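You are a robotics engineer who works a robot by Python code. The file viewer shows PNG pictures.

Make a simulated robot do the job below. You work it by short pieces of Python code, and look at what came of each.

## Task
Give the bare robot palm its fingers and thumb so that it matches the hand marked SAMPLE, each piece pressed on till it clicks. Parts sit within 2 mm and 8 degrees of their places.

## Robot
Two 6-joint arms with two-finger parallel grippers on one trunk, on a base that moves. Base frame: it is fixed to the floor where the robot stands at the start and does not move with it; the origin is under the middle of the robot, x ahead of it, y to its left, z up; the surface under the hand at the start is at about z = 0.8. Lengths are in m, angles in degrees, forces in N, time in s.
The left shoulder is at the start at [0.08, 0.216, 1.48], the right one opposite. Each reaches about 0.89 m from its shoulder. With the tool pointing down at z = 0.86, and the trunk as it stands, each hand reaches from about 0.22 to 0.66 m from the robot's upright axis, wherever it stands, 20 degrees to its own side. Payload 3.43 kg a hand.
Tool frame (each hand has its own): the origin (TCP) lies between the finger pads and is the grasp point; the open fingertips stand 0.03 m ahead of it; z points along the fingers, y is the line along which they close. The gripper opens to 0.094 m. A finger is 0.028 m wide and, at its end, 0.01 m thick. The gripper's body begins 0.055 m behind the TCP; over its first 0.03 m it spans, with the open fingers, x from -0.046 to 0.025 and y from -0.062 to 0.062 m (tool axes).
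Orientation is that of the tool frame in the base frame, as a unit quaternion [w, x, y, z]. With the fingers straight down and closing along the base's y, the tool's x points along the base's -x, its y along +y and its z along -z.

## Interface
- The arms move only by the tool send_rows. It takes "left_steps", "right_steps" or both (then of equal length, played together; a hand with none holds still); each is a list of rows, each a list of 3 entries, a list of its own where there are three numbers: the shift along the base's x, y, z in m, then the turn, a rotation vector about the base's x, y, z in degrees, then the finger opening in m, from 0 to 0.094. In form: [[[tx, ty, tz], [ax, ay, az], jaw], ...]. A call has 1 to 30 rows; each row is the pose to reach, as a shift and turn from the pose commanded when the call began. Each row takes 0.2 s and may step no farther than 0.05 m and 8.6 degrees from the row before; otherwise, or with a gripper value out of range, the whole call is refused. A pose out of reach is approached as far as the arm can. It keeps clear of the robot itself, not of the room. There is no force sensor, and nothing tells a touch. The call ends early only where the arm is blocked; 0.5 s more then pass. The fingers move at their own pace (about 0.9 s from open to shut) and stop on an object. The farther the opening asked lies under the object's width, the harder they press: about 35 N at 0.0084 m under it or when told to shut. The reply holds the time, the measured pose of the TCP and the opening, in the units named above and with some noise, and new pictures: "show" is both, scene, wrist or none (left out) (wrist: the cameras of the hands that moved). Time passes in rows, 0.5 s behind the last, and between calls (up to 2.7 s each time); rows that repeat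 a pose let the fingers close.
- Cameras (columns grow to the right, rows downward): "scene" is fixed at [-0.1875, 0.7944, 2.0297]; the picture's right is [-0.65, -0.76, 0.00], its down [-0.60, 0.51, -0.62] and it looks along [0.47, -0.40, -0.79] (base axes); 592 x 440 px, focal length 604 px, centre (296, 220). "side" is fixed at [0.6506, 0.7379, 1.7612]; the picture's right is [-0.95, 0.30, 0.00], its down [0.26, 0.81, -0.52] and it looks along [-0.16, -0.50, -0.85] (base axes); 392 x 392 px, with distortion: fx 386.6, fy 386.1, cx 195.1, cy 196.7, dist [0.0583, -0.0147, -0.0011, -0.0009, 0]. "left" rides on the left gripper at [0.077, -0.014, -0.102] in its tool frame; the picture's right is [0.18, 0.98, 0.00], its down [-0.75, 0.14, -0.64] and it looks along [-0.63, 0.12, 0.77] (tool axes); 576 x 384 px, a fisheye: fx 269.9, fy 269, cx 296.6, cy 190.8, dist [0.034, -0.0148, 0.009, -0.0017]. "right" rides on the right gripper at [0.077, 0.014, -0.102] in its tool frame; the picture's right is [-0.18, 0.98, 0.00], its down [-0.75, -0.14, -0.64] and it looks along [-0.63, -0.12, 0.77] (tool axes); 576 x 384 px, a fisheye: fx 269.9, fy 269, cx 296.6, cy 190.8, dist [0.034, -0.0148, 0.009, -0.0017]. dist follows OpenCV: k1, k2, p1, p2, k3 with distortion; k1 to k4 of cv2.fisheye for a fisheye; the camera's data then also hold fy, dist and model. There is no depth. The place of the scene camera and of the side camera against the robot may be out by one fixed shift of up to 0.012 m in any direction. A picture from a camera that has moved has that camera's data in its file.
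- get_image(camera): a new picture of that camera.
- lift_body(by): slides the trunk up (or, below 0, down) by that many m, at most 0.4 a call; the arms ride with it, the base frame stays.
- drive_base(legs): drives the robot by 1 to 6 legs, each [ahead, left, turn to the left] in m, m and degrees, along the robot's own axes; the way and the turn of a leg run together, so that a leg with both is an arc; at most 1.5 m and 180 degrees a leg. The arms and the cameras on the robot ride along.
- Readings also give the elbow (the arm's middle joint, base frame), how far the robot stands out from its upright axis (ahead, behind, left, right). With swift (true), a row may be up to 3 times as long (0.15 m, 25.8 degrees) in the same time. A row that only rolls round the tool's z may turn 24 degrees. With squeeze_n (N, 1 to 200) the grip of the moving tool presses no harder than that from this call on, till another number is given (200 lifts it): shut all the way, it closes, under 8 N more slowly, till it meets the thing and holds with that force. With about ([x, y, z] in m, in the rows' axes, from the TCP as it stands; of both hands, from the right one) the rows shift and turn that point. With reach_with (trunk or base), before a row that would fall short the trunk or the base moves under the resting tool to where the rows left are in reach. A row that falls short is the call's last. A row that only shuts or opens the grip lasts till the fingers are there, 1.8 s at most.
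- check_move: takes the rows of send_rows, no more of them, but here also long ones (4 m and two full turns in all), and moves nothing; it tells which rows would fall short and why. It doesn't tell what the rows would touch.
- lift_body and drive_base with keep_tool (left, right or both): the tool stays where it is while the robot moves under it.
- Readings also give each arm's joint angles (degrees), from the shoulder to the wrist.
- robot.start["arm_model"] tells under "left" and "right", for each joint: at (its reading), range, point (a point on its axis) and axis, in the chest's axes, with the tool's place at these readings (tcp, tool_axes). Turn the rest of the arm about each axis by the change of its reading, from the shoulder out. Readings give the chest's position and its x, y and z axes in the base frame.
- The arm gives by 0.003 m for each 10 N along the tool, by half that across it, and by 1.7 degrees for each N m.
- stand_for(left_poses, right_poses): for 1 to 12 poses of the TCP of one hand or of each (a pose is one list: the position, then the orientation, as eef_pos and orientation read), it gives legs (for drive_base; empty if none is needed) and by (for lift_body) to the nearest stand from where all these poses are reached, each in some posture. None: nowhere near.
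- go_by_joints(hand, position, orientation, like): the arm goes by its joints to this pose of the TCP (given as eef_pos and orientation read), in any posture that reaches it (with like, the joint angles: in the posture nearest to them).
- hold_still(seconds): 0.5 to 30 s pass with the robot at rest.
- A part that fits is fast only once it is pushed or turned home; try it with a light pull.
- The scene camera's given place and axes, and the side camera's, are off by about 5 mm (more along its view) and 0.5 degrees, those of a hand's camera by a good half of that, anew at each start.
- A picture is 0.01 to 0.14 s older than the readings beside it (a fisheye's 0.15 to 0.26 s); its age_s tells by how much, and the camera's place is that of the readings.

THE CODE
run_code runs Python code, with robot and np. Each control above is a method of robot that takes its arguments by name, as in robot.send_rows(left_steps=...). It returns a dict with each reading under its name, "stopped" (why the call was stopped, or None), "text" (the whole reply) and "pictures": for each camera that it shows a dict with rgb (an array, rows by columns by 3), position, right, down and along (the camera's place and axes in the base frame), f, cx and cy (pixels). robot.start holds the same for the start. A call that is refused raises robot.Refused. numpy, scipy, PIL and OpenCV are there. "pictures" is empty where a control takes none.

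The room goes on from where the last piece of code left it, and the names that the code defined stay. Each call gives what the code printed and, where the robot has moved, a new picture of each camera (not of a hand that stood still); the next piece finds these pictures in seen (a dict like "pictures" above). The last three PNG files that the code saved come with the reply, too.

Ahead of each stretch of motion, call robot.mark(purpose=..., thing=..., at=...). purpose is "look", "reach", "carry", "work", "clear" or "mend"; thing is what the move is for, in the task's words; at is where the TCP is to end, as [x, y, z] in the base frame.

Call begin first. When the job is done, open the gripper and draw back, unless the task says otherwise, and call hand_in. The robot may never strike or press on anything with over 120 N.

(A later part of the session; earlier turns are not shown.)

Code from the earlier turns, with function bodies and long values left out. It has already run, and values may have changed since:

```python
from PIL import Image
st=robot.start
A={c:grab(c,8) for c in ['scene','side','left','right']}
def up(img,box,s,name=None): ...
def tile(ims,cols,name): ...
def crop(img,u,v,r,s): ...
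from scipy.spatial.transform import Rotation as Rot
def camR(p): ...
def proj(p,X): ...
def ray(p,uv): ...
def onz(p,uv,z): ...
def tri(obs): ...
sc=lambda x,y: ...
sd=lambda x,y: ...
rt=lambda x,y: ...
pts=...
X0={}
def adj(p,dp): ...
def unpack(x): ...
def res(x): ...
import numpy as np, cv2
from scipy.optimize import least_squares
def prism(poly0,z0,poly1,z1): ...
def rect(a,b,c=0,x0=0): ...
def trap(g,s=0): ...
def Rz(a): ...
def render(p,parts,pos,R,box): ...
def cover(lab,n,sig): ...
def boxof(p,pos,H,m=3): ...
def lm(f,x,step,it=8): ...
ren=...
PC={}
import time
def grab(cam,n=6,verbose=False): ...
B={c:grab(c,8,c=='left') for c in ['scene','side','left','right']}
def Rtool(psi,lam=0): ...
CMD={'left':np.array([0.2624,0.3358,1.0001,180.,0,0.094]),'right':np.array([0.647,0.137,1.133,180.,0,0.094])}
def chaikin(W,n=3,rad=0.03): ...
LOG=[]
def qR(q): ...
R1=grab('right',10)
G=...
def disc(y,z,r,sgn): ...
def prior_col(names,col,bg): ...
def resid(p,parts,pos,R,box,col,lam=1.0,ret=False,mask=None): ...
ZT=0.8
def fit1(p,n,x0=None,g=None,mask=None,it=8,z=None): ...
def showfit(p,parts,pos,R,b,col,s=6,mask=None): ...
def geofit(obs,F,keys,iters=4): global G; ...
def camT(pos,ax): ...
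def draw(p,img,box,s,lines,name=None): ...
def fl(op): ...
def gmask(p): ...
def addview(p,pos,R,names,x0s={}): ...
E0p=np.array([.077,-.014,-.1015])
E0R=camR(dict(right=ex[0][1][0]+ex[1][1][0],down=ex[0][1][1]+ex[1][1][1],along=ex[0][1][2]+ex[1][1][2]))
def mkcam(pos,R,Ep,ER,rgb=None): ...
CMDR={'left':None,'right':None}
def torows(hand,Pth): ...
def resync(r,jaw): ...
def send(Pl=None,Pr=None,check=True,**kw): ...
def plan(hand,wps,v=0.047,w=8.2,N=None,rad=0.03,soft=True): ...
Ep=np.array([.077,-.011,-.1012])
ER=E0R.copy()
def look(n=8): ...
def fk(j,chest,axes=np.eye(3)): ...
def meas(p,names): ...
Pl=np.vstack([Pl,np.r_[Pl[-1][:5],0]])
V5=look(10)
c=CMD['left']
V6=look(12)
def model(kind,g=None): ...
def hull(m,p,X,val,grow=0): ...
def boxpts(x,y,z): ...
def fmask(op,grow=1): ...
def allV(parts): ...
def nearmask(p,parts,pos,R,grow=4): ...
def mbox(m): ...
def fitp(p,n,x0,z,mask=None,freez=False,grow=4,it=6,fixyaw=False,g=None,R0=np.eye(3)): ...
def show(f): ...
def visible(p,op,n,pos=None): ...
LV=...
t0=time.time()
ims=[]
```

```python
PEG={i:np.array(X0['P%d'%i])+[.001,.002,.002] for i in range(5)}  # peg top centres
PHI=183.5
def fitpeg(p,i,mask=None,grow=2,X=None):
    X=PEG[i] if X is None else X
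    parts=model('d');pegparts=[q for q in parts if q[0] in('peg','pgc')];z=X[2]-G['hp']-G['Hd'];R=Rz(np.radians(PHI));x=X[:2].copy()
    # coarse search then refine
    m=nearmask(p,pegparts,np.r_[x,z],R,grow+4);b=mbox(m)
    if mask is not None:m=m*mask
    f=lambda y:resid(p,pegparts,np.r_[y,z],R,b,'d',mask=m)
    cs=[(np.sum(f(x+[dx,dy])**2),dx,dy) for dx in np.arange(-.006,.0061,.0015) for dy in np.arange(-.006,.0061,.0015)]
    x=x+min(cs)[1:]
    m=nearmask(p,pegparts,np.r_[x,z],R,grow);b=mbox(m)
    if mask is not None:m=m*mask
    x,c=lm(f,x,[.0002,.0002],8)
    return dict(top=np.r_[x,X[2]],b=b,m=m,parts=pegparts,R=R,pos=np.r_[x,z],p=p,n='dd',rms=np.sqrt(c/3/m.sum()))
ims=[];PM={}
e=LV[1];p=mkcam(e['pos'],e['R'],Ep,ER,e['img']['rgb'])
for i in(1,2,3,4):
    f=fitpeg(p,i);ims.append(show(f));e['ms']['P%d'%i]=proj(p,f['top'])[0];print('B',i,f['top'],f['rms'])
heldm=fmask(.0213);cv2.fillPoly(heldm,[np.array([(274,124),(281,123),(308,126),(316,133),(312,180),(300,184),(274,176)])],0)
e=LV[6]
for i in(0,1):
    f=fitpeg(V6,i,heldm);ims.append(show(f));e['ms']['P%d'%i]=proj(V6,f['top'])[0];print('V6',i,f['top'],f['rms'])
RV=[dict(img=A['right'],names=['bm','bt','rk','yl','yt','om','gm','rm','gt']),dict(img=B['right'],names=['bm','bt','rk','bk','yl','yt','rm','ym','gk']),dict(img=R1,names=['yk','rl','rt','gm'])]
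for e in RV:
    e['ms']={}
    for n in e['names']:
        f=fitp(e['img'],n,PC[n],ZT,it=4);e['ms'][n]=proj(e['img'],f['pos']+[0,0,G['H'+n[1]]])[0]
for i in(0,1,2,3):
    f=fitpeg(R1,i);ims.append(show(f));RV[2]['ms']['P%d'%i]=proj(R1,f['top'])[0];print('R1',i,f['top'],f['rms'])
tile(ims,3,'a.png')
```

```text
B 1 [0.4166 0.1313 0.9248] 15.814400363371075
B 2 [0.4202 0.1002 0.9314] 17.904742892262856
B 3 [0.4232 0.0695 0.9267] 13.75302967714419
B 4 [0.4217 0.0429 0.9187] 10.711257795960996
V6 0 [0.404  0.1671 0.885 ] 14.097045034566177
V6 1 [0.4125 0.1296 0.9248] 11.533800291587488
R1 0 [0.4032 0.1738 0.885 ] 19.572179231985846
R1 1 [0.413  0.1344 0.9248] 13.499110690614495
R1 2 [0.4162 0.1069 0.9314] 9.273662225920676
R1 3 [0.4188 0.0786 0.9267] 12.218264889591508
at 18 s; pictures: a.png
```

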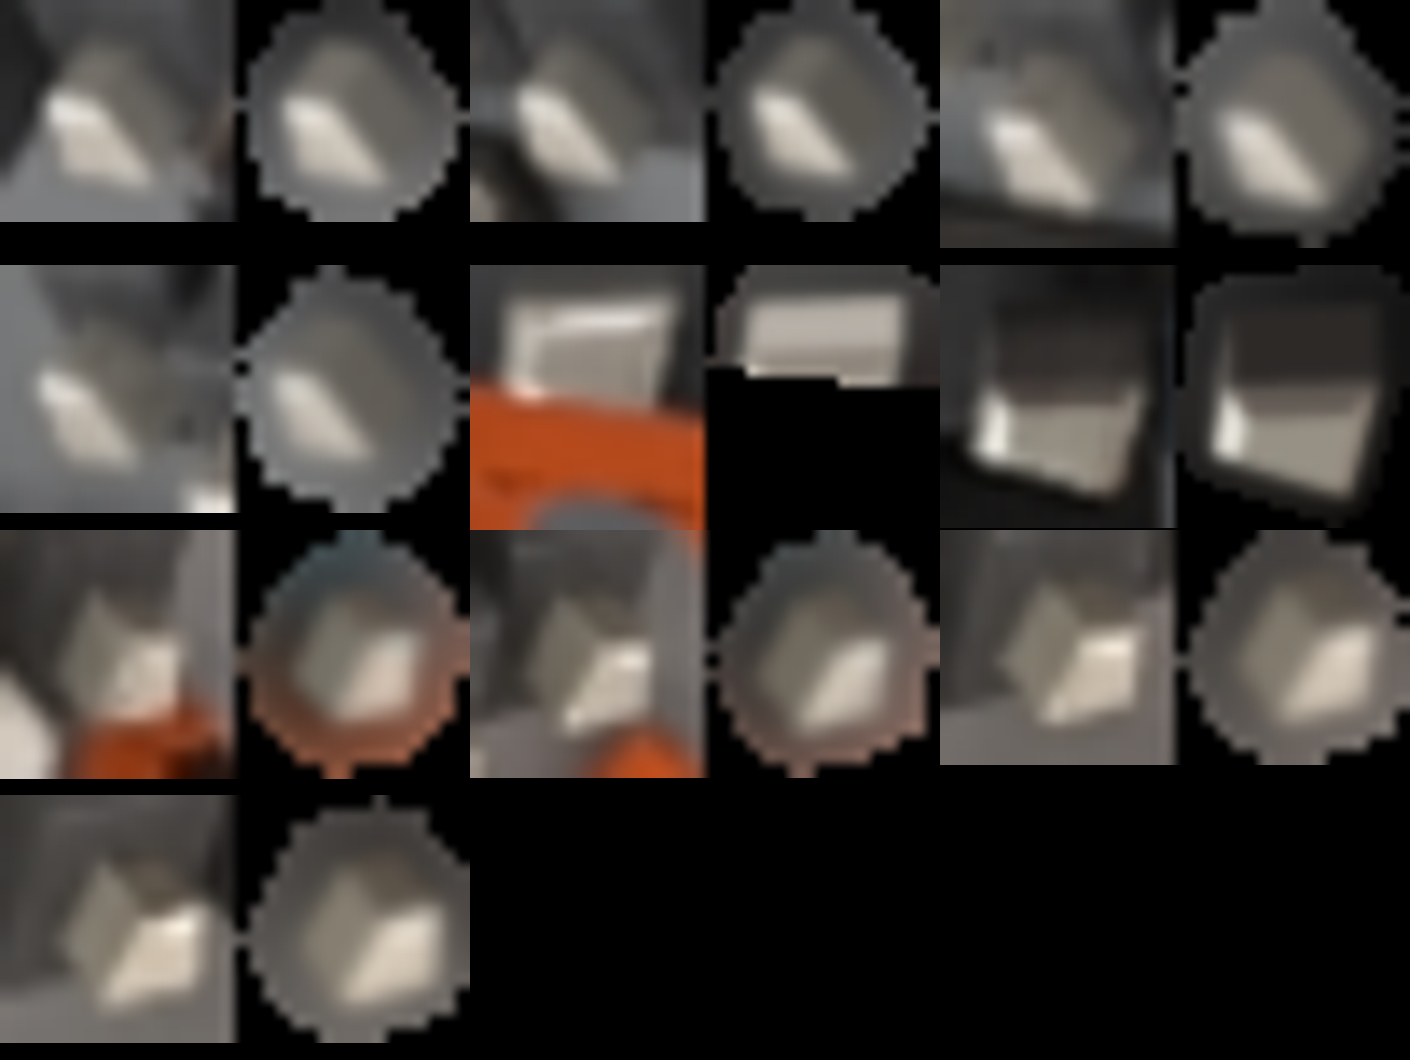

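```python
def blob(img,u,v,r=6):
    g=img.astype(float).mean(2)
    for it in range(3):
        u0,v0=int(round(u)),int(round(v));yy,xx=np.mgrid[v0-r:v0+r+1,u0-r:u0+r+1];w=g[v0-r:v0+r+1,u0-r:u0+r+1]
        lo=np.percentile(w,25);hi=np.percentile(w,92);w=np.clip((w-lo)/(hi-lo)*2.2-.3,0,1)*(np.hypot(xx-u,yy-v)<=r)
        u,v=(w*xx).sum()/w.sum(),(w*yy).sum()/w.sum()
    return np.array([u,v])
LV[6]['ms']['S0']=blob(V6['rgb'],248,108,7);LV[6]['ms']['S1']=blob(V6['rgb'],340,123.5,7)
LV[1]['ms']['S2']=blob(B['left']['rgb'],76.6,131.3,4);LV[1]['ms']['S0']=blob(B['left']['rgb'],136.6,133.3,5)
RV[2]['ms']['S2']=blob(R1['rgb'],433.3,124.8,5);RV[2]['ms']['S0']=blob(R1['rgb'],494.8,115.7,4)
FX={'scene':{},'side':{}}
for k,v in pts.items():
    for c in FX:
        if c in v and k!='o?2': FX[c][ren.get(k,k)]=np.array(v[c])
FX['side'].update(S0=sd(667,318),S1=sd(526,364));FX['scene'].update(S0=(300+307/5-.5,50+1028/5-.5),S1=(300+174/5-.5,50+922/5-.5))
FT=[(.0938,(354/4+119.5,66/4+99.5),(1030/4+119.5,174/4+99.5)),(.0499,(441/5+159.5,106/5+99.5),(906/5+159.5,182/5+99.5)),(.0458,(311/6+199.5,311/6+69.5),(828/6+199.5,394/6+69.5))]
RS=[(blob(255-V6['rgb'],149,243,6),blob(255-V6['rgb'],434,273,6)),(blob(255-V6['rgb'],216,254,7),blob(255-V6['rgb'],381,271,7))]
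print(RS)
def prior_pose(e):
    Rc=camR(e['img']).T@E0R;pc=e['img']['position']-Rc@E0p
    return (pc+e['pos'])/2,Rot.from_matrix([Rc,e['R']]).mean().as_matrix()
def BA(LV,verbose=True):
    pn=sorted({n for e in LV+RV for n in e['ms'] if n[0] in 'obyrg'}|{n for n in FX['side'] if n[0] in 'obyrg'});fn=['P%d'%i for i in range(5)]+['S0','S1','S2']
    f0={**{'P%d'%i:PEG[i] for i in range(5)},'S0':[.37,.14,.806],'S1':[.44,.145,.806],'S2':[.376,.05,.806]}
    pr=[prior_pose(e) for e in LV];nl=len(LV)
    x0=np.r_[np.zeros(6+6+18+15+1+2+6*nl),np.concatenate([PC[n][:2] for n in pn]),np.concatenate([f0[n] for n in fn])];o=48+6*nl
    def un(x):
        zt=.8+x[45];X={n:np.r_[x[o+2*i:o+2*i+2],zt+G['H'+n[1]]] for i,n in enumerate(pn)}
        X.update({n:x[o+2*len(pn)+3*i:o+2*len(pn)+3*i+3] for i,n in enumerate(fn)})
        return E0p+x[:3],E0R@Rot.from_rotvec(x[3:6]).as_matrix().T,zt,X
    def res(x):
        ep,er,zt,X=un(x);rr=[x[:3]/.002,x[3:6]/np.radians(.3),x[6:9]/.002,x[9:12]/np.radians(.3),x[30:33]/.008,x[45:46]/.005,x[46:48]/.001]
        for k,e in enumerate(LV):
            d=x[48+6*k:54+6*k];rr+=[d[:3]/.0008,d[3:]/np.radians(.08)]
            c=mkcam(pr[k][0]+d[:3],Rot.from_rotvec(d[3:]).as_matrix()@pr[k][1],ep,er);ns=list(e['ms'])
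            if ns: rr.append(((proj(c,[X[n] for n in ns])-[e['ms'][n] for n in ns])/.25).ravel())
        for k,e in enumerate(RV):
            d=x[12+6*k:18+6*k];rr+=[d[:3]/.001,d[3:]/np.radians(.1)];c=adj(e['img'],d+x[6:12]);ns=list(e['ms'])
            rr.append(((proj(c,[X[n] for n in ns])-[e['ms'][n] for n in ns])/.3).ravel())
        for k,cn in enumerate(FX):
            d=x[33+6*k:39+6*k].copy();rr+=[d[:3]/.005,d[3:]/np.radians(.5)];d[:3]+=x[30:33];c=adj(A[cn],d);ns=list(FX[cn])
            rr.append(((proj(c,[X[n]+([0,0,G['hp']-.001] if n[1] in 'klm' else [0,0,-.001] if n[0]!='S' else 0) for n in ns])-[FX[cn][n] for n in ns])/.4).ravel())
        c=camT(ep,er)
        for op,a,b in FT: rr.append(((proj(c,[[.0135+x[46],-op/2-x[47],.0295],[.0135+x[46],op/2+x[47],.0295]])-[a,b])/.7).ravel())
        for a,b in RS:
            da,db=ray(c,[a,b]);ta=(.022-ep[0])/da[0];tb=(.022-ep[0])/db[0];pa=ep+ta*da;pb=ep+tb*db
            rr.append([(pa[1]+pb[1])/2/.0005])
        return np.concatenate(rr)
    s=least_squares(res,x0,loss='soft_l1',x_scale=.001);ep,er,zt,X=un(s.x);cov=np.linalg.inv(s.jac.T@s.jac);sd_=np.sqrt(np.diag(cov))
    poses=[(pr[k][0]+s.x[48+6*k:51+6*k],Rot.from_rotvec(s.x[51+6*k:54+6*k]).as_matrix()@pr[k][1]) for k in range(nl)]
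    if verbose:
        print('rms',np.sqrt(np.mean(s.fun**2)),'Ep',ep*1000,sd_[:3]*1000,'rot',np.degrees(s.x[3:6]),np.degrees(sd_[3:6]),'table',zt,sd_[45],'tips',s.x[46:48]*1000)
        for i,n in enumerate(fn):print(n,X[n],sd_[o+2*len(pn)+3*i:][:3]*1000)
        for k,e in enumerate(LV): print(k,np.round((poses[k][0]-e['pos'])*1000,1),np.round(s.x[48+6*k:51+6*k]*1000,1),np.round(np.degrees(s.x[51+6*k:54+6*k]),2))
    return ep,er,zt,X,poses
ep,er,zt,XB,poses=BA(LV)
```

```text
[(array([150.6711, 243.208 ]), array([432.7361, 272.2562])), (array([217.6842, 254.1434]), array([379.5128, 269.7179]))]
rms 0.6335507165048321 Ep [  78.5442  -11.7014 -101.8229] [0.6968 0.2809 1.0947] rot [-0.3296 -0.2981  0.1683] [0.0677 0.1065 0.1038] table 0.8009862003557935 0.0012298069576026655 tips [-0.356   0.8203]
P0 [0.4036 0.1688 0.8895] [0.7055 0.6501 1.383 ]
P1 [0.4118 0.1308 0.9273] [0.717  0.6612 1.2065]
P2 [0.4136 0.1017 0.935 ] [0.8303 0.7317 1.2449]
P3 [0.415  0.073  0.9313] [0.8453 0.7666 1.2491]
P4 [0.417  0.0427 0.9204] [1.1082 1.2405 1.4432]
S0 [0.3661 0.1399 0.8092] [0.7316 0.6269 1.3293]
S1 [0.4564 0.1449 0.8083] [0.9828 1.1792 2.6572]
S2 [0.3721 0.0291 0.8105] [0.9034 0.8295 1.3782]
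0 [-0.3  0.2  0.1] [0.  0.3 0.3] [ 0. -0. -0.]
1 [-1.1 -1.9  0.2] [-0.3 -1.   0.3] [-0.03  0.01 -0.03]
2 [ 1.  -0.5  1.1] [0.4 0.6 1.4] [0.13 0.02 0.03]
3 [-0.5 -0.4 -1.1] [-0.   0.1 -0.1] [-0.    0.01 -0.03]
4 [-1.   0.4 -0.4] [-0.8  0.4 -0.3] [-0.05  0.01  0.04]
5 [-0.5 -0.4 -0.2] [-0.1 -0.3 -0.4] [-0.01 -0.05 -0.01]
6 [-0.1 -0.7 -0.1] [ 0.5 -0.2 -0.4] [-0.02  0.   -0.  ]
at 18 s; pictures: none, as the robot has not moved
```

```python
Ep,ER,ZT=ep,er,zt
for n in PC:
    if n in XB: PC[n][:2]=XB[n][:2]
for i in range(5):PEG[i]=XB['P%d'%i]
d=PEG[1]-PEG[4];print('palm yaw',np.degrees(np.arctan2(d[1],d[0]))+90, np.degrees(np.arctan2(*(XB['S0']-XB['S2'])[[1,0]]))+90,np.degrees(np.arctan2(*(XB['S0']-XB['S1'])[[1,0]]))%360)
c5=mkcam(*poses[5],Ep,ER,V5['rgb']);c6=mkcam(*poses[6],Ep,ER,V6['rgb'])
fm=fmask(.0213+.0016,0)
f=fitp(c5,'ok',np.r_[poses[5][0][:2],260.],ZT,fm,grow=3);p5,R5=poses[5]
hp_=R5.T@(f['pos']-p5);hR=R5.T@f['R'];print('in hand',hp_*1000,f['x'],f['rms'],np.degrees(np.arctan2(hR[0,0],-hR[1,0])))
f2=fitp(c5,'ok',f['x'],ZT,fm,grow=3,freez=True);print('free z',R5.T@(f2['pos']-p5)*1000,f2['x'],f2['rms'])
p6,R6=poses[6];sock=p6+R6@hp_;print('socket',sock,'yaw',np.degrees(np.arctan2(*(R6@hR)[[1,0],0]))%360)
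heldm=fmask(.0229,0);hull(heldm,c6,allV(model('k'))@(R6@hR).T+sock,0,1)
g=fitpeg(c6,0,heldm);print('peg',g['top'],'offset mm',(g['top']-sock)*1000)
g1=fitpeg(c6,1,heldm);print(g1['top'])
def wire(parts,pos,R,col):
    return [((V[fc+[fc[0]]]@R.T+pos),col) for nm,V,Fc in parts if nm in('low','body','peg','pgc') for fc in Fc]
im=draw(c6,V6['rgb'],(255,80,335,220),8,wire(model('k'),sock,R6@hR,(255,255,0))+wire(model('d'),g['pos'],g['R'],(0,255,0))+wire(model('d'),g1['pos'],g['R'],(0,255,255)))
tile([im,show(f)],2,'a.png')
```

```text
palm yaw 183.3735231570169 183.08104236380774 183.16966586601464
in hand [ 0.603   0.7378 34.2757] [  0.6393   0.2872 263.1391] 14.9388570614996 -3.0210750991143813
free z [ 0.4665  0.8081 34.5212] [  0.6394   0.2873 263.3375] 14.935354149148402
socket [0.4041 0.1699 0.912 ] yaw 186.63646095849364
peg [0.4034 0.1718 0.8895] offset mm [ -0.6942   1.9298 -22.5578]
[0.4118 0.1308 0.9273]
at 18 s; pictures: a.png
```

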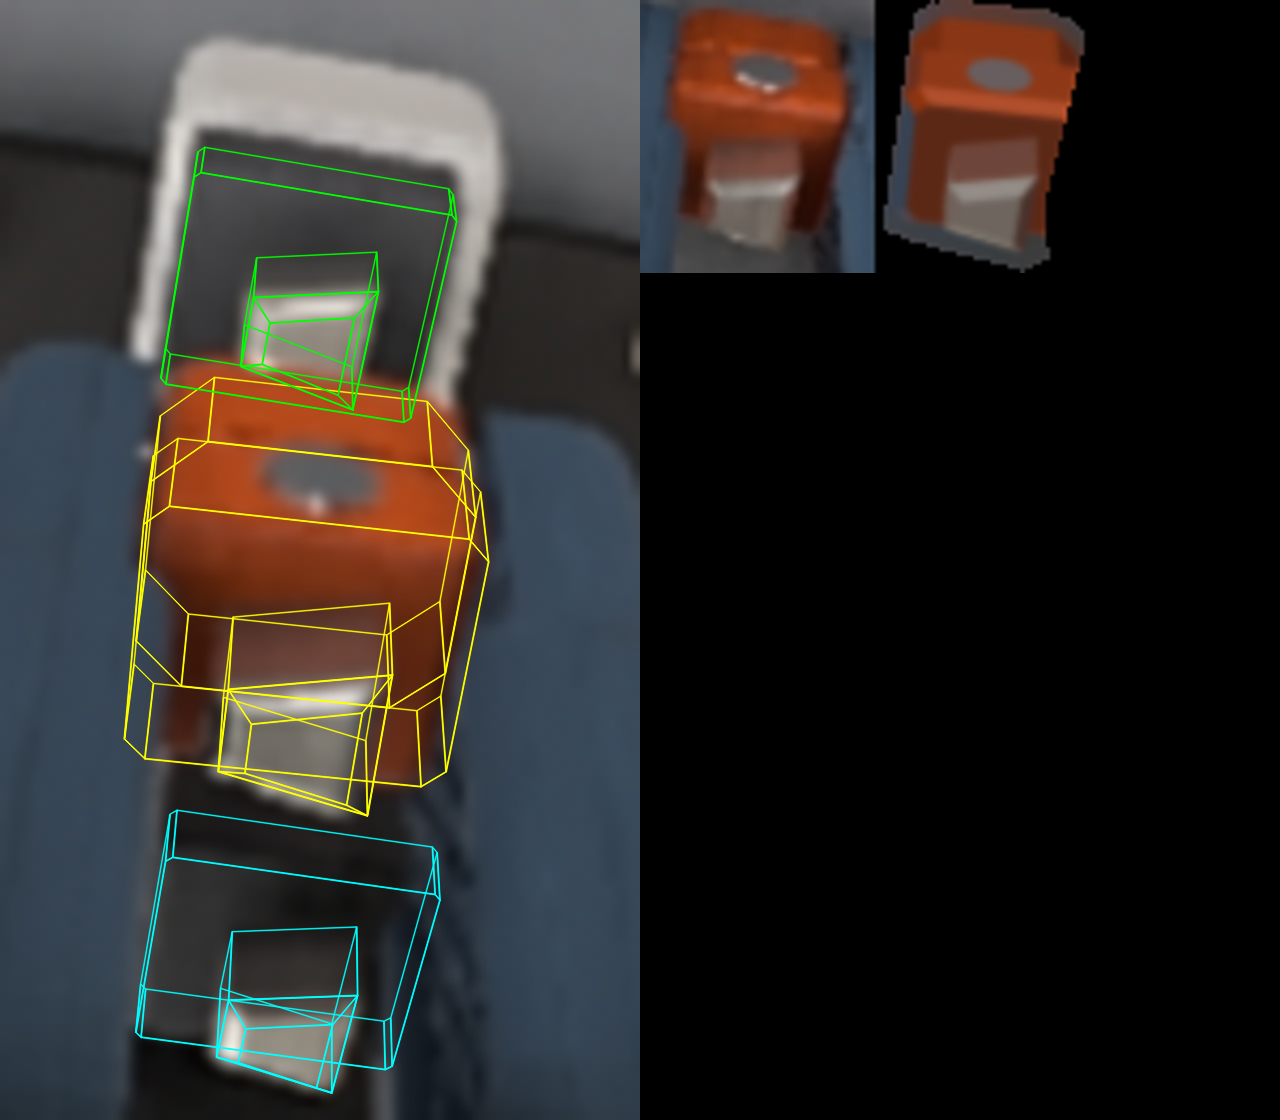

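```python
# refine shape on close, free views
cams_={k:mkcam(*poses[k],Ep,ER,LV[k]['img']['rgb']) for k in range(7)}
ob=[(cams_[k],n,LV[k]['op']) for k,n in[(2,'gm'),(3,'gm'),(4,'gm'),(5,'gm'),(4,'ok'),(4,'yl'),(5,'yl'),(5,'om'),(4,'om'),(5,'rk'),(5,'rm'),(2,'gk')]]
def geofit2(ob,keys,iters=3):
    global G
    Fs=[fitp(p,n,PC[n],ZT,fmask(op),it=4) for p,n,op in ob]
    for rep in range(iters):
        Hs=np.zeros((len(keys),)*2);gs=np.zeros(len(keys));tot=0
        for f0 in Fs:
            p,n,b,m=f0['p'],f0['n'],f0['b'],f0['m'];x=np.r_[f0['x'][:2],np.radians(f0['x'][2])]
            f=lambda x,g:resid(p,model(n[1],g),np.r_[x[:2],f0['z']],Rz(x[2]),b,n[0],mask=m)
            r0=f(x,G);tot+=r0@r0;stp=np.array([.0002,.0002,.02])
            Jx=np.stack([(f(x+np.eye(3)[k]*stp[k],G)-f(x-np.eye(3)[k]*stp[k],G))/2 for k in range(3)],1)
            Jg=np.stack([(f(x,{**G,k:G[k]+.0002})-f(x,{**G,k:G[k]-.0002}))/2 for k in keys],1)
            Jg=Jg-Jx@np.linalg.lstsq(Jx,Jg,rcond=None)[0];Hs+=Jg.T@Jg;gs+=Jg.T@r0
        d=-np.linalg.solve(Hs+300*np.eye(len(keys)),gs)*.0002*1.3
        G={**G,**{k:max(.0003,G[k]+np.clip(dd,-.001,.001)) for k,dd in zip(keys,d)}}
        Fs=[fitp(p,n,f0['x'],ZT,fmask(op),it=3,grow=4) for (p,n,op),f0 in zip(ob,Fs)]
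        print(int(tot),{k:round(float(G[k])*1000,2) for k in keys})
    return Fs
Fs=geofit2(ob,['a','b','c','c2','hs','hp','pf','pb','pn','pw','ch','padw','padt','Hk','Hm','Hl','l0','l1','m0','m1','pinz','pinr'],3)
tile([show(f) for f in Fs],3,'a.png')
```

```text
11084494 {'a': 10.85, 'b': 9.88, 'c': 1.32, 'c2': 2.79, 'hs': 10.14, 'hp': 10.09, 'pf': 4.65, 'pb': 5.08, 'pn': 3.16, 'pw': 5.5, 'ch': 1.57, 'padw': 6.52, 'padt': 1.68, 'Hk': 20.37, 'Hm': 28.47, 'Hl': 38.2, 'l0': 11.37, 'l1': 34.53, 'm0': 9.26, 'm1': 22.94, 'pinz': 5.51, 'pinr': 4.32}
10510476 {'a': 10.81, 'b': 9.81, 'c': 1.25, 'c2': 2.67, 'hs': 10.85, 'hp': 10.13, 'pf': 4.67, 'pb': 5.04, 'pn': 3.12, 'pw': 5.46, 'ch': 1.55, 'padw': 6.48, 'padt': 1.56, 'Hk': 20.77, 'Hm': 28.96, 'Hl': 38.41, 'l0': 11.52, 'l1': 34.75, 'm0': 9.74, 'm1': 23.94, 'pinz': 5.51, 'pinr': 4.3}
10366349 {'a': 10.79, 'b': 9.79, 'c': 1.22, 'c2': 2.53, 'hs': 11.38, 'hp': 10.12, 'pf': 4.7, 'pb': 5.04, 'pn': 3.1, 'pw': 5.43, 'ch': 1.56, 'padw': 6.41, 'padt': 1.69, 'Hk': 20.69, 'Hm': 29.28, 'Hl': 38.57, 'l0': 11.97, 'l1': 34.96, 'm0': 9.45, 'm1': 24.85, 'pinz': 5.51, 'pinr': 4.29}
at 18 s; pictures: a.png
```

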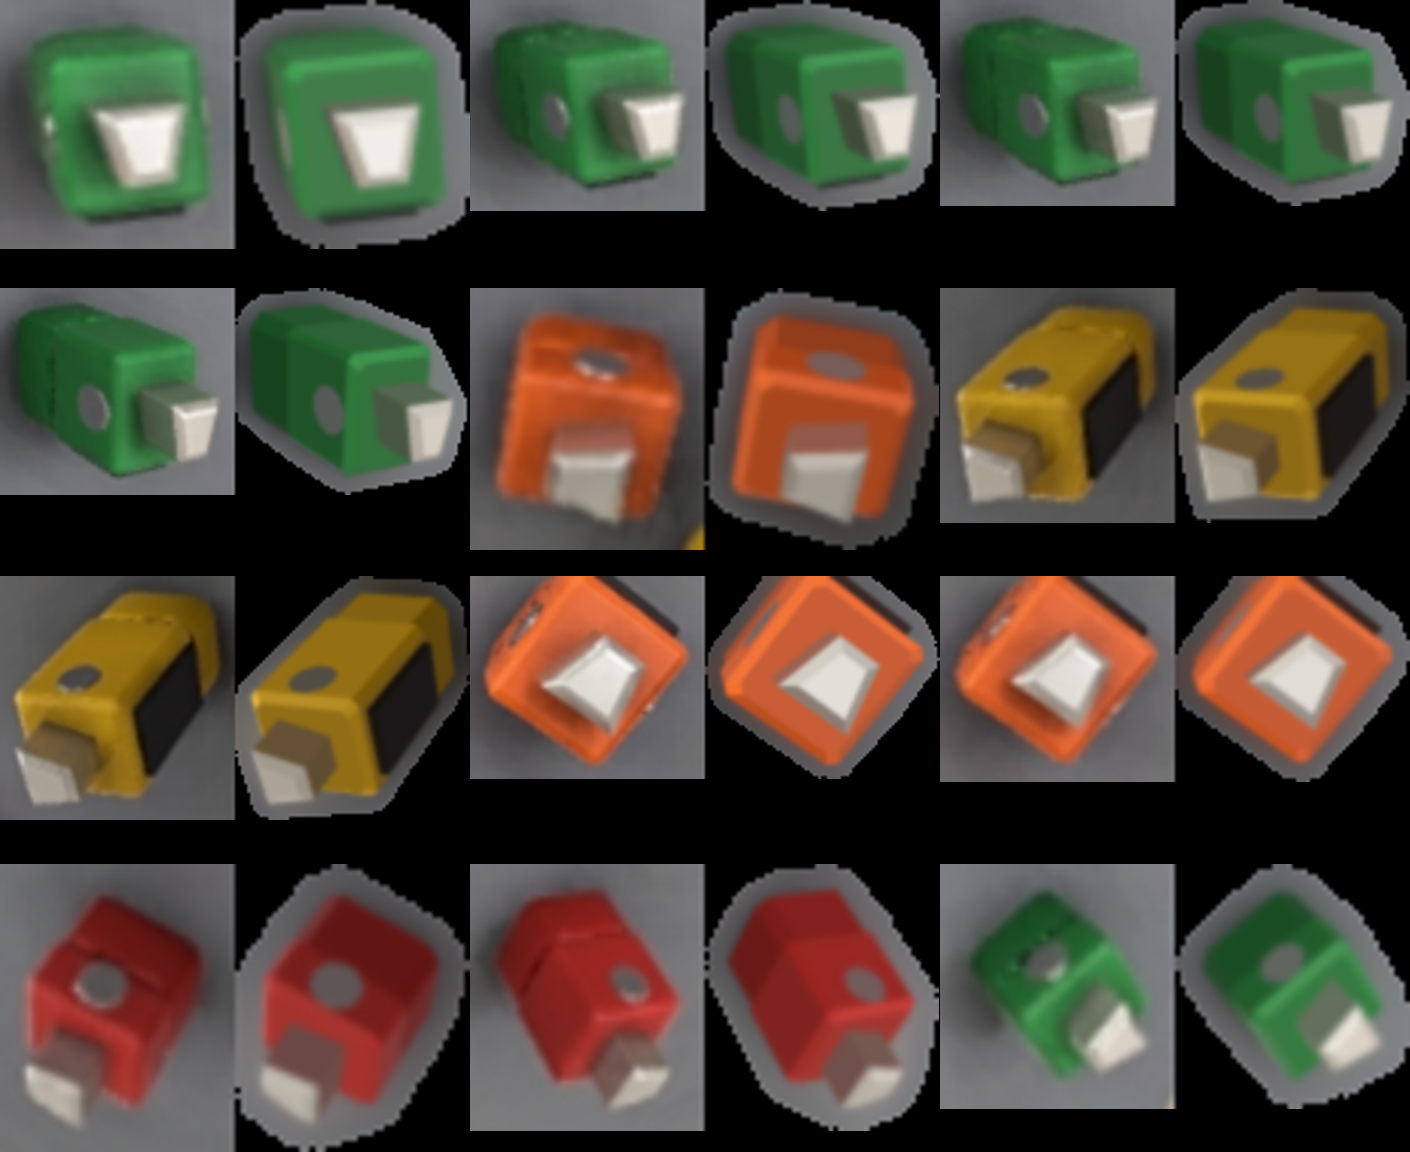

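```python
G.update(Hk=.0208,Hm=.0292,Hl=.0387,hp=.0101,Hd=.009)
def gapmask(wide=0):
    m=np.ones((384,576),np.uint8)
    Lp=np.array([(250,121),(274.3,123.8),(272.6,148),(275.5,152),(276.1,174.5),(272.6,217),(270,384),(0,384),(0,210),(215,210),(236,146),(248,144)])-[wide,0]
    Rp=np.array([(314.8,130),(312.9,149.5),(308.5,175.8),(304.8,180),(301.6,217),(302,384),(576,384),(576,235),(372,235),(353,163),(341,158),(335,131)])+[wide,0]
    for P_ in(Lp,Rp): cv2.fillPoly(m,[np.round(P_*16).astype(np.int32)],0,8,4)
    m[230:]=0
    return m
def inhand(rgb,n,x0,zb,grow=3,lean=0,bottomfree=True,wide=0,freez=False):
    # frame: base-like axes fixed to the tool (psi=180), origin at the TCP; zb = depth of the piece's underside below the TCP
    c=mkcam(np.zeros(3),Rtool(180,lean),Ep,ER,rgb)
    f=fitp(c,n,np.r_[x0,270.],-zb,gapmask(wide),grow=grow,fixyaw=True,freez=freez)
    f['h']=Rtool(180,lean).T@f['pos'];return f
def fitpeg(p,X,mask=None,grow=2,col='d',rng=.003,phi=None):
    parts=model('d');pegparts=[q for q in parts if q[0] in('peg','pgc')];z=X[2]-G['hp']-G['Hd'];R=Rz(np.radians(phi or PHI));x=np.array(X[:2])
    m=nearmask(p,pegparts,np.r_[x,z],R,grow+3);b=mbox(m)
    if mask is not None:m=m*mask
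    f=lambda y,lam=1:resid(p,pegparts,np.r_[y,z],R,b,col,mask=m,lam=lam)
    cs=[(np.sum(f(x+[dx,dy],15)**2),dx,dy) for dx in np.arange(-rng,rng+1e-5,.001) for dy in np.arange(-rng,rng+1e-5,.001)]
    x=x+min(cs)[1:]
    m=nearmask(p,pegparts,np.r_[x,z],R,grow);b=mbox(m)
    if mask is not None:m=m*mask
    x,c=lm(f,x,[.00015,.00015],8)
    return dict(top=np.r_[x,X[2]],b=b,m=m,parts=pegparts,R=R,pos=np.r_[x,z],p=p,n=col+'d',rms=np.sqrt(c/3/m.sum()))
PHI=183.2
def remeasure(e,k=None):
    pos,R=poses[k] if k is not None else prior_pose(e)
    p=mkcam(pos,R,Ep,ER,e['img']['rgb']);fm=fmask(e['op'])
    for n in list(e['ms']):
        if n[0] in 'obyrg':
            f=fitp(p,n,PC[n],ZT,fm,it=3);e['ms'][n]=proj(p,f['pos']+[0,0,G['H'+n[1]]])[0]
for k,e in enumerate(LV):remeasure(e,k)
for e in RV:
    for n in e['names']:
        f=fitp(e['img'],n,np.r_[onz(e['img'],e['ms'][n],ZT+G['H'+n[1]])[0][:2],PC[n][2]],ZT,it=3);e['ms'][n]=proj(e['img'],f['pos']+[0,0,G['H'+n[1]]])[0]
heldm=gapmask();cv2.fillPoly(heldm,[np.array([(274,125),(279,124),(308,127),(316,133),(312,180),(300,184),(274,176)])],0)
g=fitpeg(c6,g['top'],heldm);LV[6]['ms']['P0']=proj(c6,g['top'])[0]
Ep,ER,ZT,XB,poses=BA(LV)
for n in PC:
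    if n in XB: PC[n][:2]=XB[n][:2]
for i in range(5):PEG[i]=XB['P%d'%i]
zb=poses[5][0][2]-ZT;print('zb',zb)
fa=inhand(V5['rgb'],'ok',[0,0],zb);fb=inhand(V6['rgb'],'ok',[0,0],zb,grow=0);fc=inhand(V5['rgb'],'ok',[0,0],zb,grow=0);fd=inhand(V5['rgb'],'ok',[0,0],zb,freez=True)
print(fa['h']*1000,fb['h']*1000,fc['h']*1000,fd['h']*1000)
p6,R6=poses[6];c6=mkcam(p6,R6,Ep,ER,V6['rgb']);sock=p6+R6@fb['h']
g=fitpeg(c6,PEG[0],heldm);print('peg',g['top'],'offset mm',(g['top']-sock)*1000)
Rh=R6@Rtool(180).T@Rz(np.radians(270))
im=draw(c6,V6['rgb'],(255,80,335,220),8,wire(model('k'),sock,Rh,(255,255,0))+wire(model('d'),g['pos'],g['R'],(0,255,0)))
im.save('a.png');tile([show(fa),show(fb),show(g)],3,'b.png')
```

```text
rms 0.6389372607291426 Ep [  78.4238  -11.6158 -101.898 ] [0.7107 0.2827 1.1103] rot [-0.3103 -0.2614  0.1999] [0.0683 0.106  0.1048] table 0.8000092979381179 0.0012385588911989092 tips [-0.4105  0.8254]
P0 [0.4036 0.1707 0.8872] [0.7154 0.6107 1.3067]
P1 [0.4119 0.1305 0.9272] [0.7313 0.6713 1.2177]
P2 [0.4136 0.1014 0.9348] [0.8348 0.7361 1.2548]
P3 [0.415  0.0728 0.9311] [0.852  0.7744 1.2605]
P4 [0.4169 0.0426 0.9203] [1.1278 1.2572 1.458 ]
S0 [0.366  0.1397 0.809 ] [0.7448 0.6365 1.338 ]
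S1 [0.4564 0.1447 0.8081] [0.9925 1.1792 2.6565]
S2 [0.372  0.0289 0.8103] [0.9199 0.841  1.3861]
0 [-0.3  0.2 -0. ] [0.  0.3 0.2] [ 0. -0.  0.]
1 [-1.  -2.   0.1] [-0.2 -1.   0.3] [-0.02  0.01 -0.04]
2 [ 1.1 -0.6  1.1] [0.5 0.5 1.4] [0.17 0.   0.04]
3 [-0.5 -0.3 -1.1] [-0.1  0.2 -0.1] [-0.    0.01 -0.04]
4 [-1.1  0.4 -0.3] [-0.8  0.5 -0.3] [-0.04  0.02  0.04]
5 [-0.6 -0.2 -0.2] [-0.2 -0.1 -0.3] [-0.01 -0.03 -0.03]
6 [-0.  -0.9  0. ] [ 0.5 -0.3 -0.3] [-0.01  0.02  0.  ]
zb 0.03529855463733256
[ 0.5935 -0.1385 35.2986] [ 0.5351 -0.0006 35.2986] [ 0.5666 -0.1445 35.2986] [ 0.4069 -0.1107 35.5833]
peg [0.4036 0.1707 0.8872] offset mm [  0.224    1.0235 -23.9197]
at 18 s; pictures: a.png, b.png
```

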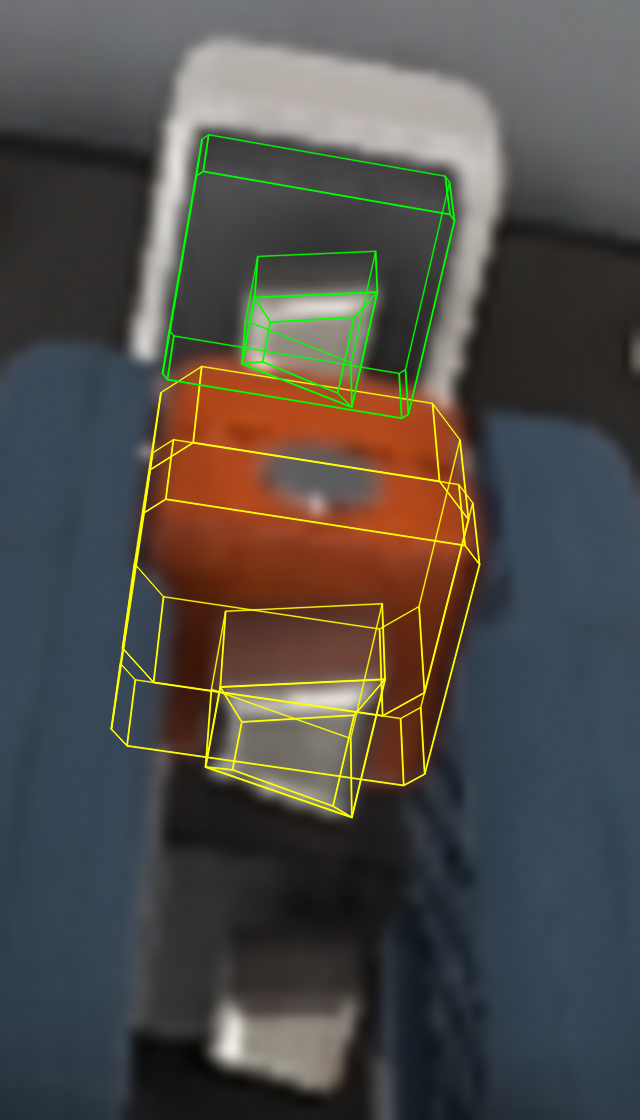

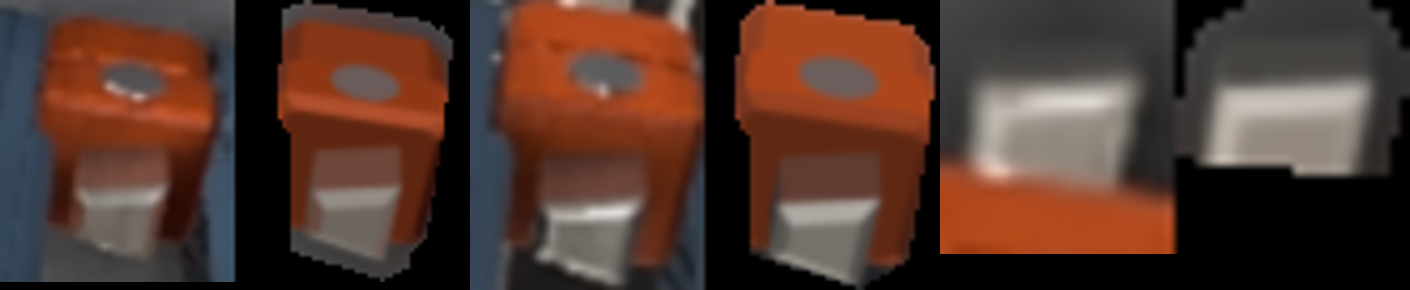

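```python
HELD=dict(n='ok',h=fb['h'],zb=zb)
robot.mark(purpose='carry',thing='orange thumb knuckle piece',at=[0.4042,0.170,0.916])
r=send(plan('left',[[0.4042,0.170,0.930,93.1,0,0],[0.4042,0.170,0.9155,93.1,0,0]],v=.012))
V7=look(10)
def track(p,e):
    # camera place from the two screws of the base plate
    out=[]
    for n in('S0','S1'):
        uv=blob(p['rgb'],*proj(p,XB[n])[0],7);out.append((n,uv,proj(p,XB[n])[0]))
    return out
f=inhand(V7['rgb'],'ok',[0,0],zb,grow=0);print(f['h']*1000)
up(V7['rgb'],(220,70,380,240),6,'a.png')
```

```text
t 19.4 cmd [ 0.4042  0.17    0.9155 93.1     0.      0.    ] err mm [-1.3  0.1 -0.1] rot [-0.    0.16  0.14] open 0.0213 chest z 1.4788 j [-27.3, -8.4, 0.0, 105.9, 0.1, -97.6, -59.4]
[ 0.5944 -0.0278 35.2986]
at 19 s; pictures: scene, left, side, a.png
```

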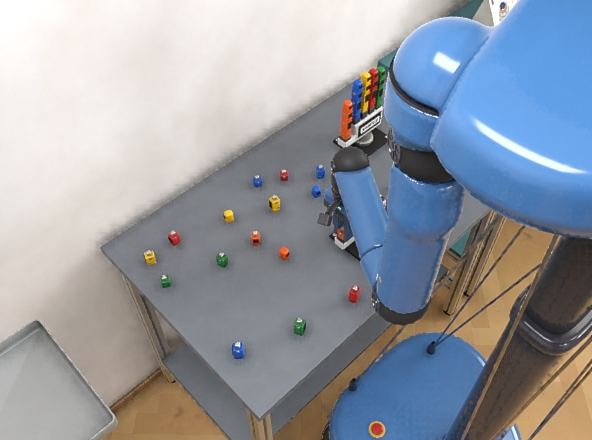

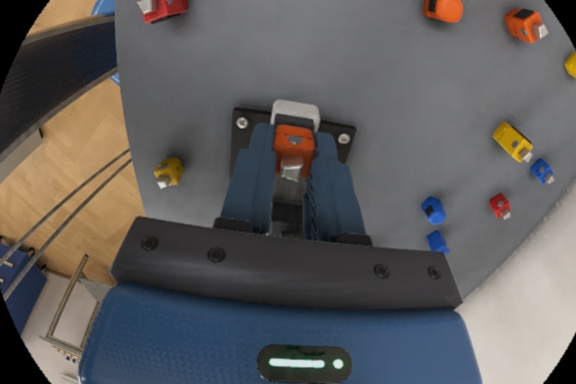

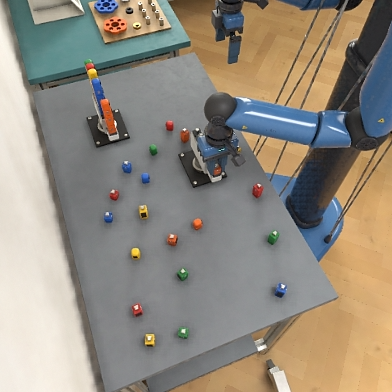

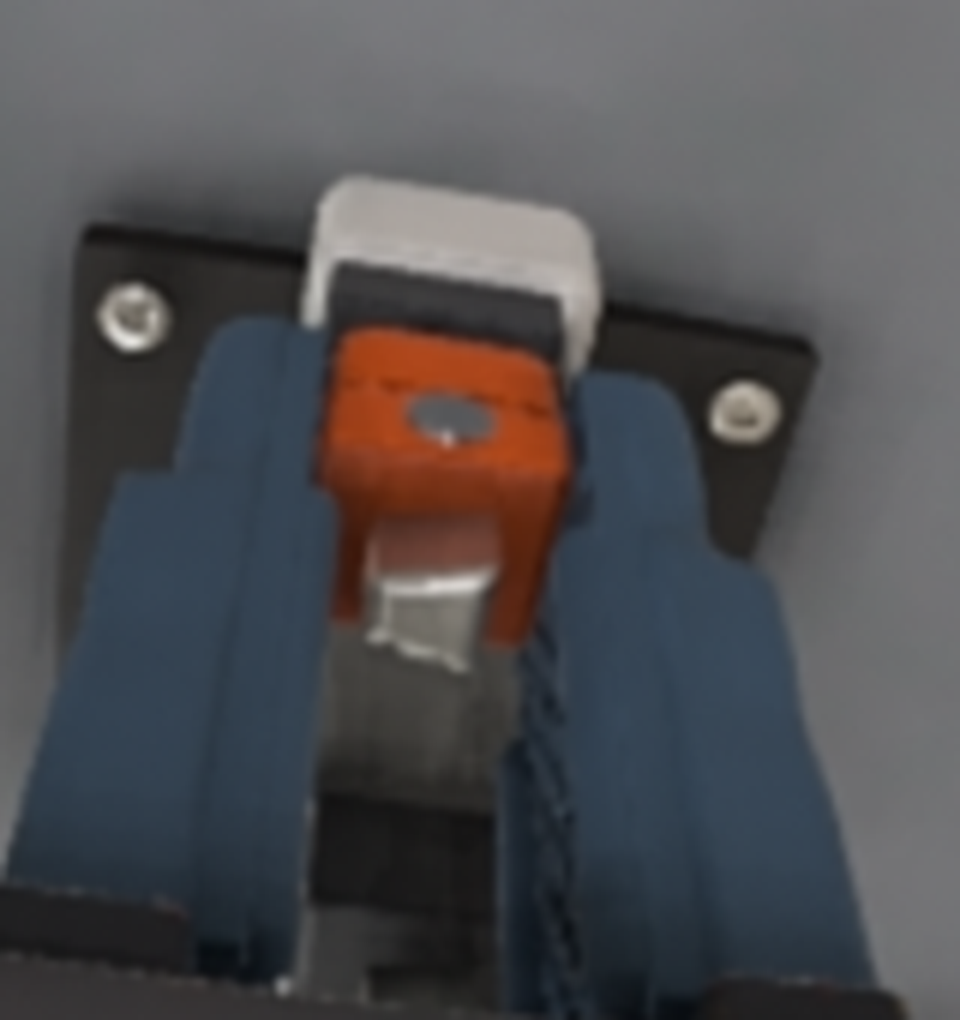

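```python
def locate(e,names=None,screws=True,verbose=False,extra=None):
    pos,R=prior_pose(e);p=mkcam(pos,R,Ep,ER,e['img']['rgb']);fm=fmask(e['op']);ms={};Xs={}
    for n in (names or [n for n in PC if n in FREE]):
        if visible(p,e['op'],n) and n in XB:
            f=fitp(p,n,PC[n],ZT,fm,it=3);ms[n]=proj(p,f['pos']+[0,0,G['H'+n[1]]])[0];Xs[n]=XB[n]
    if screws:
        for n in('S0','S1'):
            uv=proj(p,XB[n])[0]
            if 10<uv[0]<566 and 10<uv[1]<374 and fm[int(uv[1])-5:int(uv[1])+6,int(uv[0])-5:int(uv[0])+6].all(): ms[n]=blob(p['rgb'],*uv,7);Xs[n]=XB[n]
    e['ms']=ms;ns=list(ms)
    def res(d):
        c=mkcam(pos+d[:3],Rot.from_rotvec(d[3:]).as_matrix()@R,Ep,ER)
        return np.r_[d[:3]/.001,d[3:]/np.radians(.08),((proj(c,[Xs[n] for n in ns])-[ms[n] for n in ns])/.25).ravel() if ns else []]
    s=least_squares(res,np.zeros(6),loss='soft_l1',x_scale=.001);e['P']=(pos+s.x[:3],Rot.from_rotvec(s.x[3:]).as_matrix()@R)
    if verbose:print('located',e['P'][0],'minus cmd',np.round((e['P'][0]-e['cmd'][:3])*1000,2),ns,'rms',round(float(np.sqrt(np.mean(s.fun**2))),2))
    return e['P']
FREE=set(PC)-{'ok'}
locate(LOG[5],verbose=True);locate(LOG[6],verbose=True)
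robot.mark(purpose='work',thing='orange thumb knuckle piece',at=[0.4042,0.170,0.912])
r=send(plan('left',[[0.4042,0.170,0.9055,93.1,0,0]],v=.005))
V8=look(10);locate(LOG[-1],verbose=True)
f=inhand(V8['rgb'],'ok',[0,0],zb,grow=0);print(f['h']*1000)
tile([up(V7['rgb'],(250,90,340,200),7),up(V8['rgb'],(250,90,340,200),7)],2,'a.png')
```

```text
located [0.4035 0.1691 0.9464] minus cmd [-0.53  0.06  0.94] ['bk', 'bt', 'rk', 'yk', 'yl', 'om', 'S0', 'S1'] rms 1.05
located [0.4039 0.1699 0.9166] minus cmd [-0.34 -0.1   1.13] ['bk', 'bt', 'rk', 'yk', 'yl', 'S0'] rms 1.27
t 20.5 cmd [ 0.4042  0.17    0.9055 93.1     0.      0.    ] err mm [-1.2  0.2  7.2] rot [0.08 0.08 0.14] open 0.0213 chest z 1.4795 j [-27.3, -8.3, 0.0, 105.3, 0.1, -97.1, -59.5]
located [0.4037 0.1697 0.9133] minus cmd [-0.5  -0.3   7.83] ['bk', 'bt', 'rk', 'yk', 'yl', 'S0'] rms 0.87
[ 0.5716  0.0168 35.2986]
at 21 s; pictures: scene, side, a.png
```

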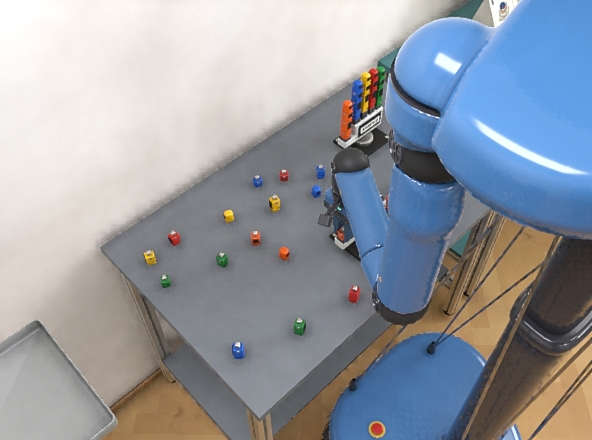

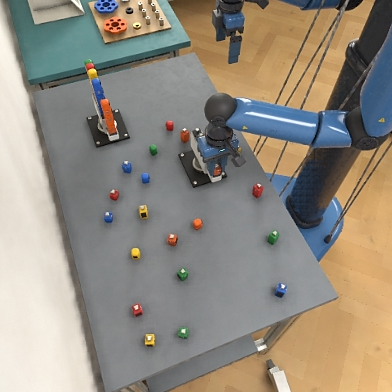

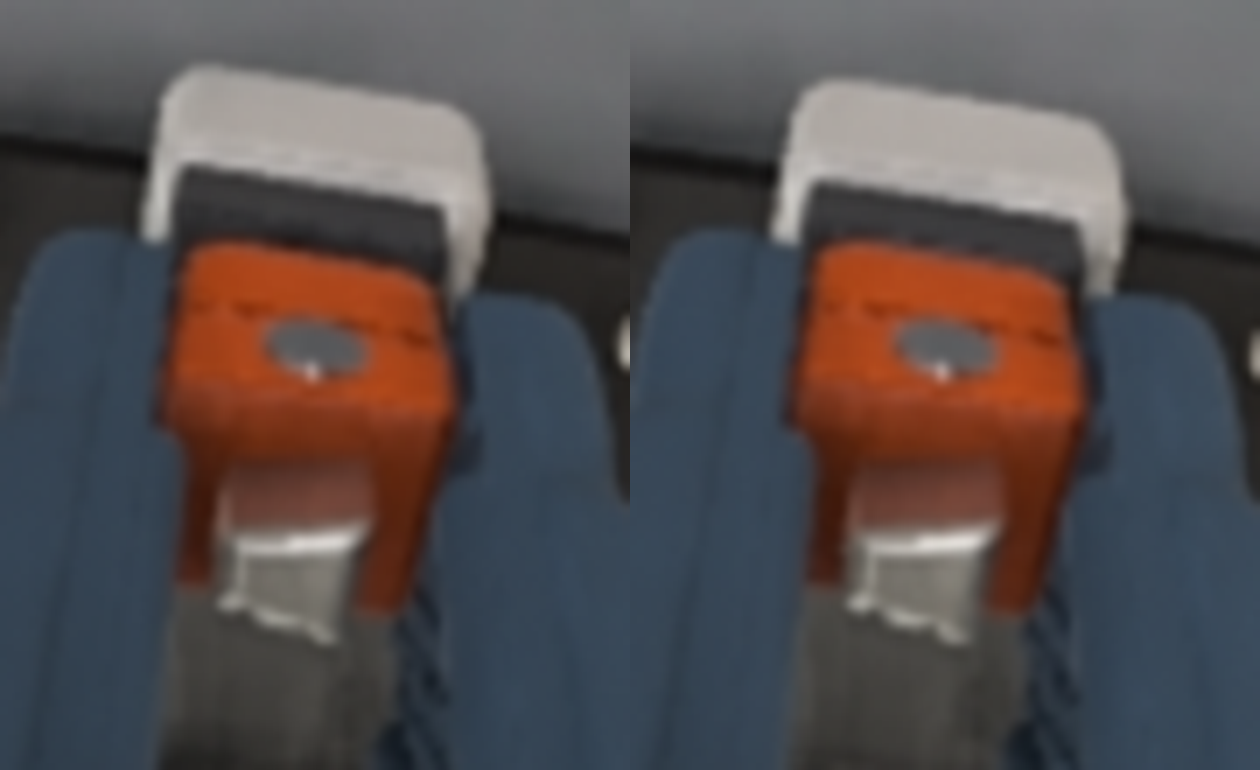

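```python
robot.mark(purpose='work',thing='orange thumb knuckle piece',at=[0.4042,0.170,0.9145])
r=send(plan('left',[[0.4042,0.170,0.9145,93.1,0,0]],v=.007))
V9=look(10);locate(LOG[-1],verbose=True)
f=inhand(V9['rgb'],'ok',[0,0],zb,grow=0);print(f['h']*1000)
def shift(a,b,box,mask=None):
    x0,y0,x1,y1=box;A_=a[y0:y1,x0:x1].astype(np.float32);w=np.ones((y1-y0,x1-x0,1)) if mask is None else mask[y0:y1,x0:x1,None]
    bf=b.astype(np.float32)
    def f(d):
        from scipy.ndimage import map_coordinates
        yy,xx=np.mgrid[y0:y1,x0:x1];B_=np.stack([map_coordinates(bf[...,k],[yy+d[1],xx+d[0]],order=1) for k in range(3)],2)
        return ((B_*d[2]-A_)*w).ravel()
    return least_squares(f,[0.01,0.01,1],diff_step=None,x_scale=[1,1,.1]).x[:2]
print('8->7',shift(V8['rgb'],V7['rgb'],(268,96,322,120)),'8->9',shift(V8['rgb'],V9['rgb'],(268,96,322,120)))
tile([up(V8['rgb'],(250,90,340,200),7),up(V9['rgb'],(250,90,340,200),7)],2,'a.png')
```

```text
t 21.5 cmd [ 0.4042  0.17    0.9145 93.1     0.      0.    ] err mm [-1.1  0.2 -1.8] rot [-0.    0.16  0.14] open 0.0213 chest z 1.4793 j [-27.3, -8.5, 0.0, 105.7, 0.1, -97.3, -59.4]
located [0.4038 0.1699 0.9132] minus cmd [-0.43 -0.08 -1.32] ['bk', 'bt', 'rk', 'yk', 'yl', 'S0', 'S1'] rms 0.95
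[ 0.5666  0.0404 35.2986]
8->7 [-0.1228 -1.9476] 8->9 [0.0165 0.0075]
at 22 s; pictures: scene, side, a.png
```

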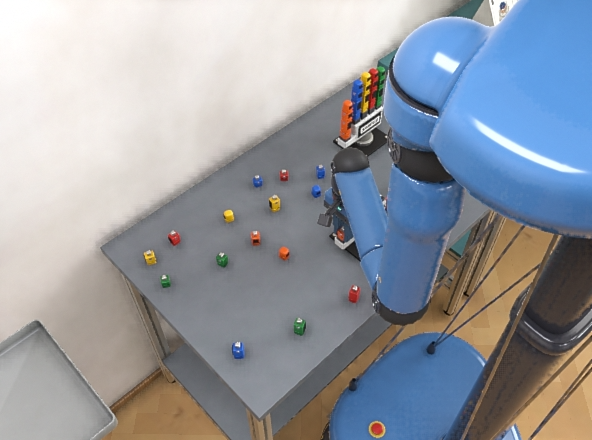

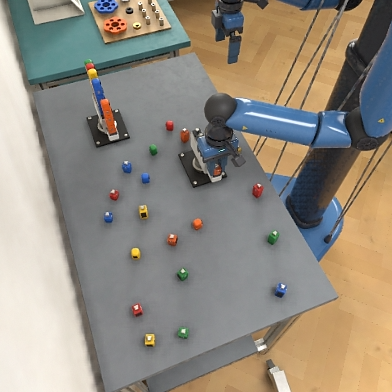

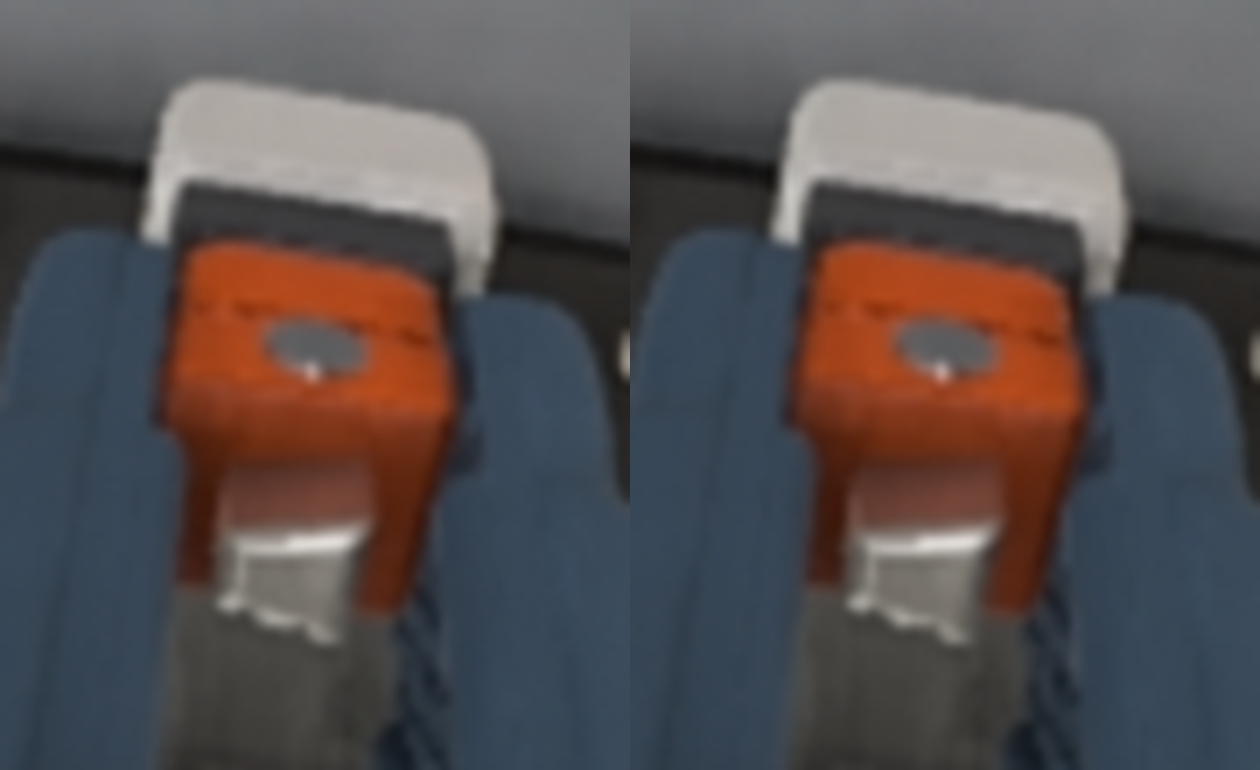

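```python
robot.mark(purpose='clear',thing='orange thumb knuckle piece',at=[0.4042,0.170,0.9145])
r=send(np.array([np.r_[CMD['left'][:5],.044]]))
V10=look(10);locate(LOG[-1],verbose=True)
p=mkcam(*LOG[-1]['P'],Ep,ER,V10['rgb'])
f=fitp(p,'ok',np.r_[PEG[0][:2],PHI],0.878,fmask(r['left_opening']),freez=True,grow=1);print(f['x'],f['z'],f['rms'])
tile([up(V10['rgb'],(230,80,360,230),5),show(f)],2,'a.png')
```

```text
t 22.3 cmd [ 0.4042  0.17    0.9145 93.1     0.      0.044 ] err mm [ 0.8 -0.6  0.3] rot [-0.    0.16  0.14] open 0.0444 chest z 1.4796 j [-27.3, -8.5, 0.0, 105.9, 0.1, -97.6, -59.5]
located [0.4037 0.1696 0.9156] minus cmd [-0.48 -0.36  1.11] ['bk', 'bt', 'rk', 'yk', 'yl'] rms 0.9
[  0.4033   0.1713 182.1768] 0.879261072854588 13.929202506334503
at 22 s; pictures: scene, left, side, a.png
```

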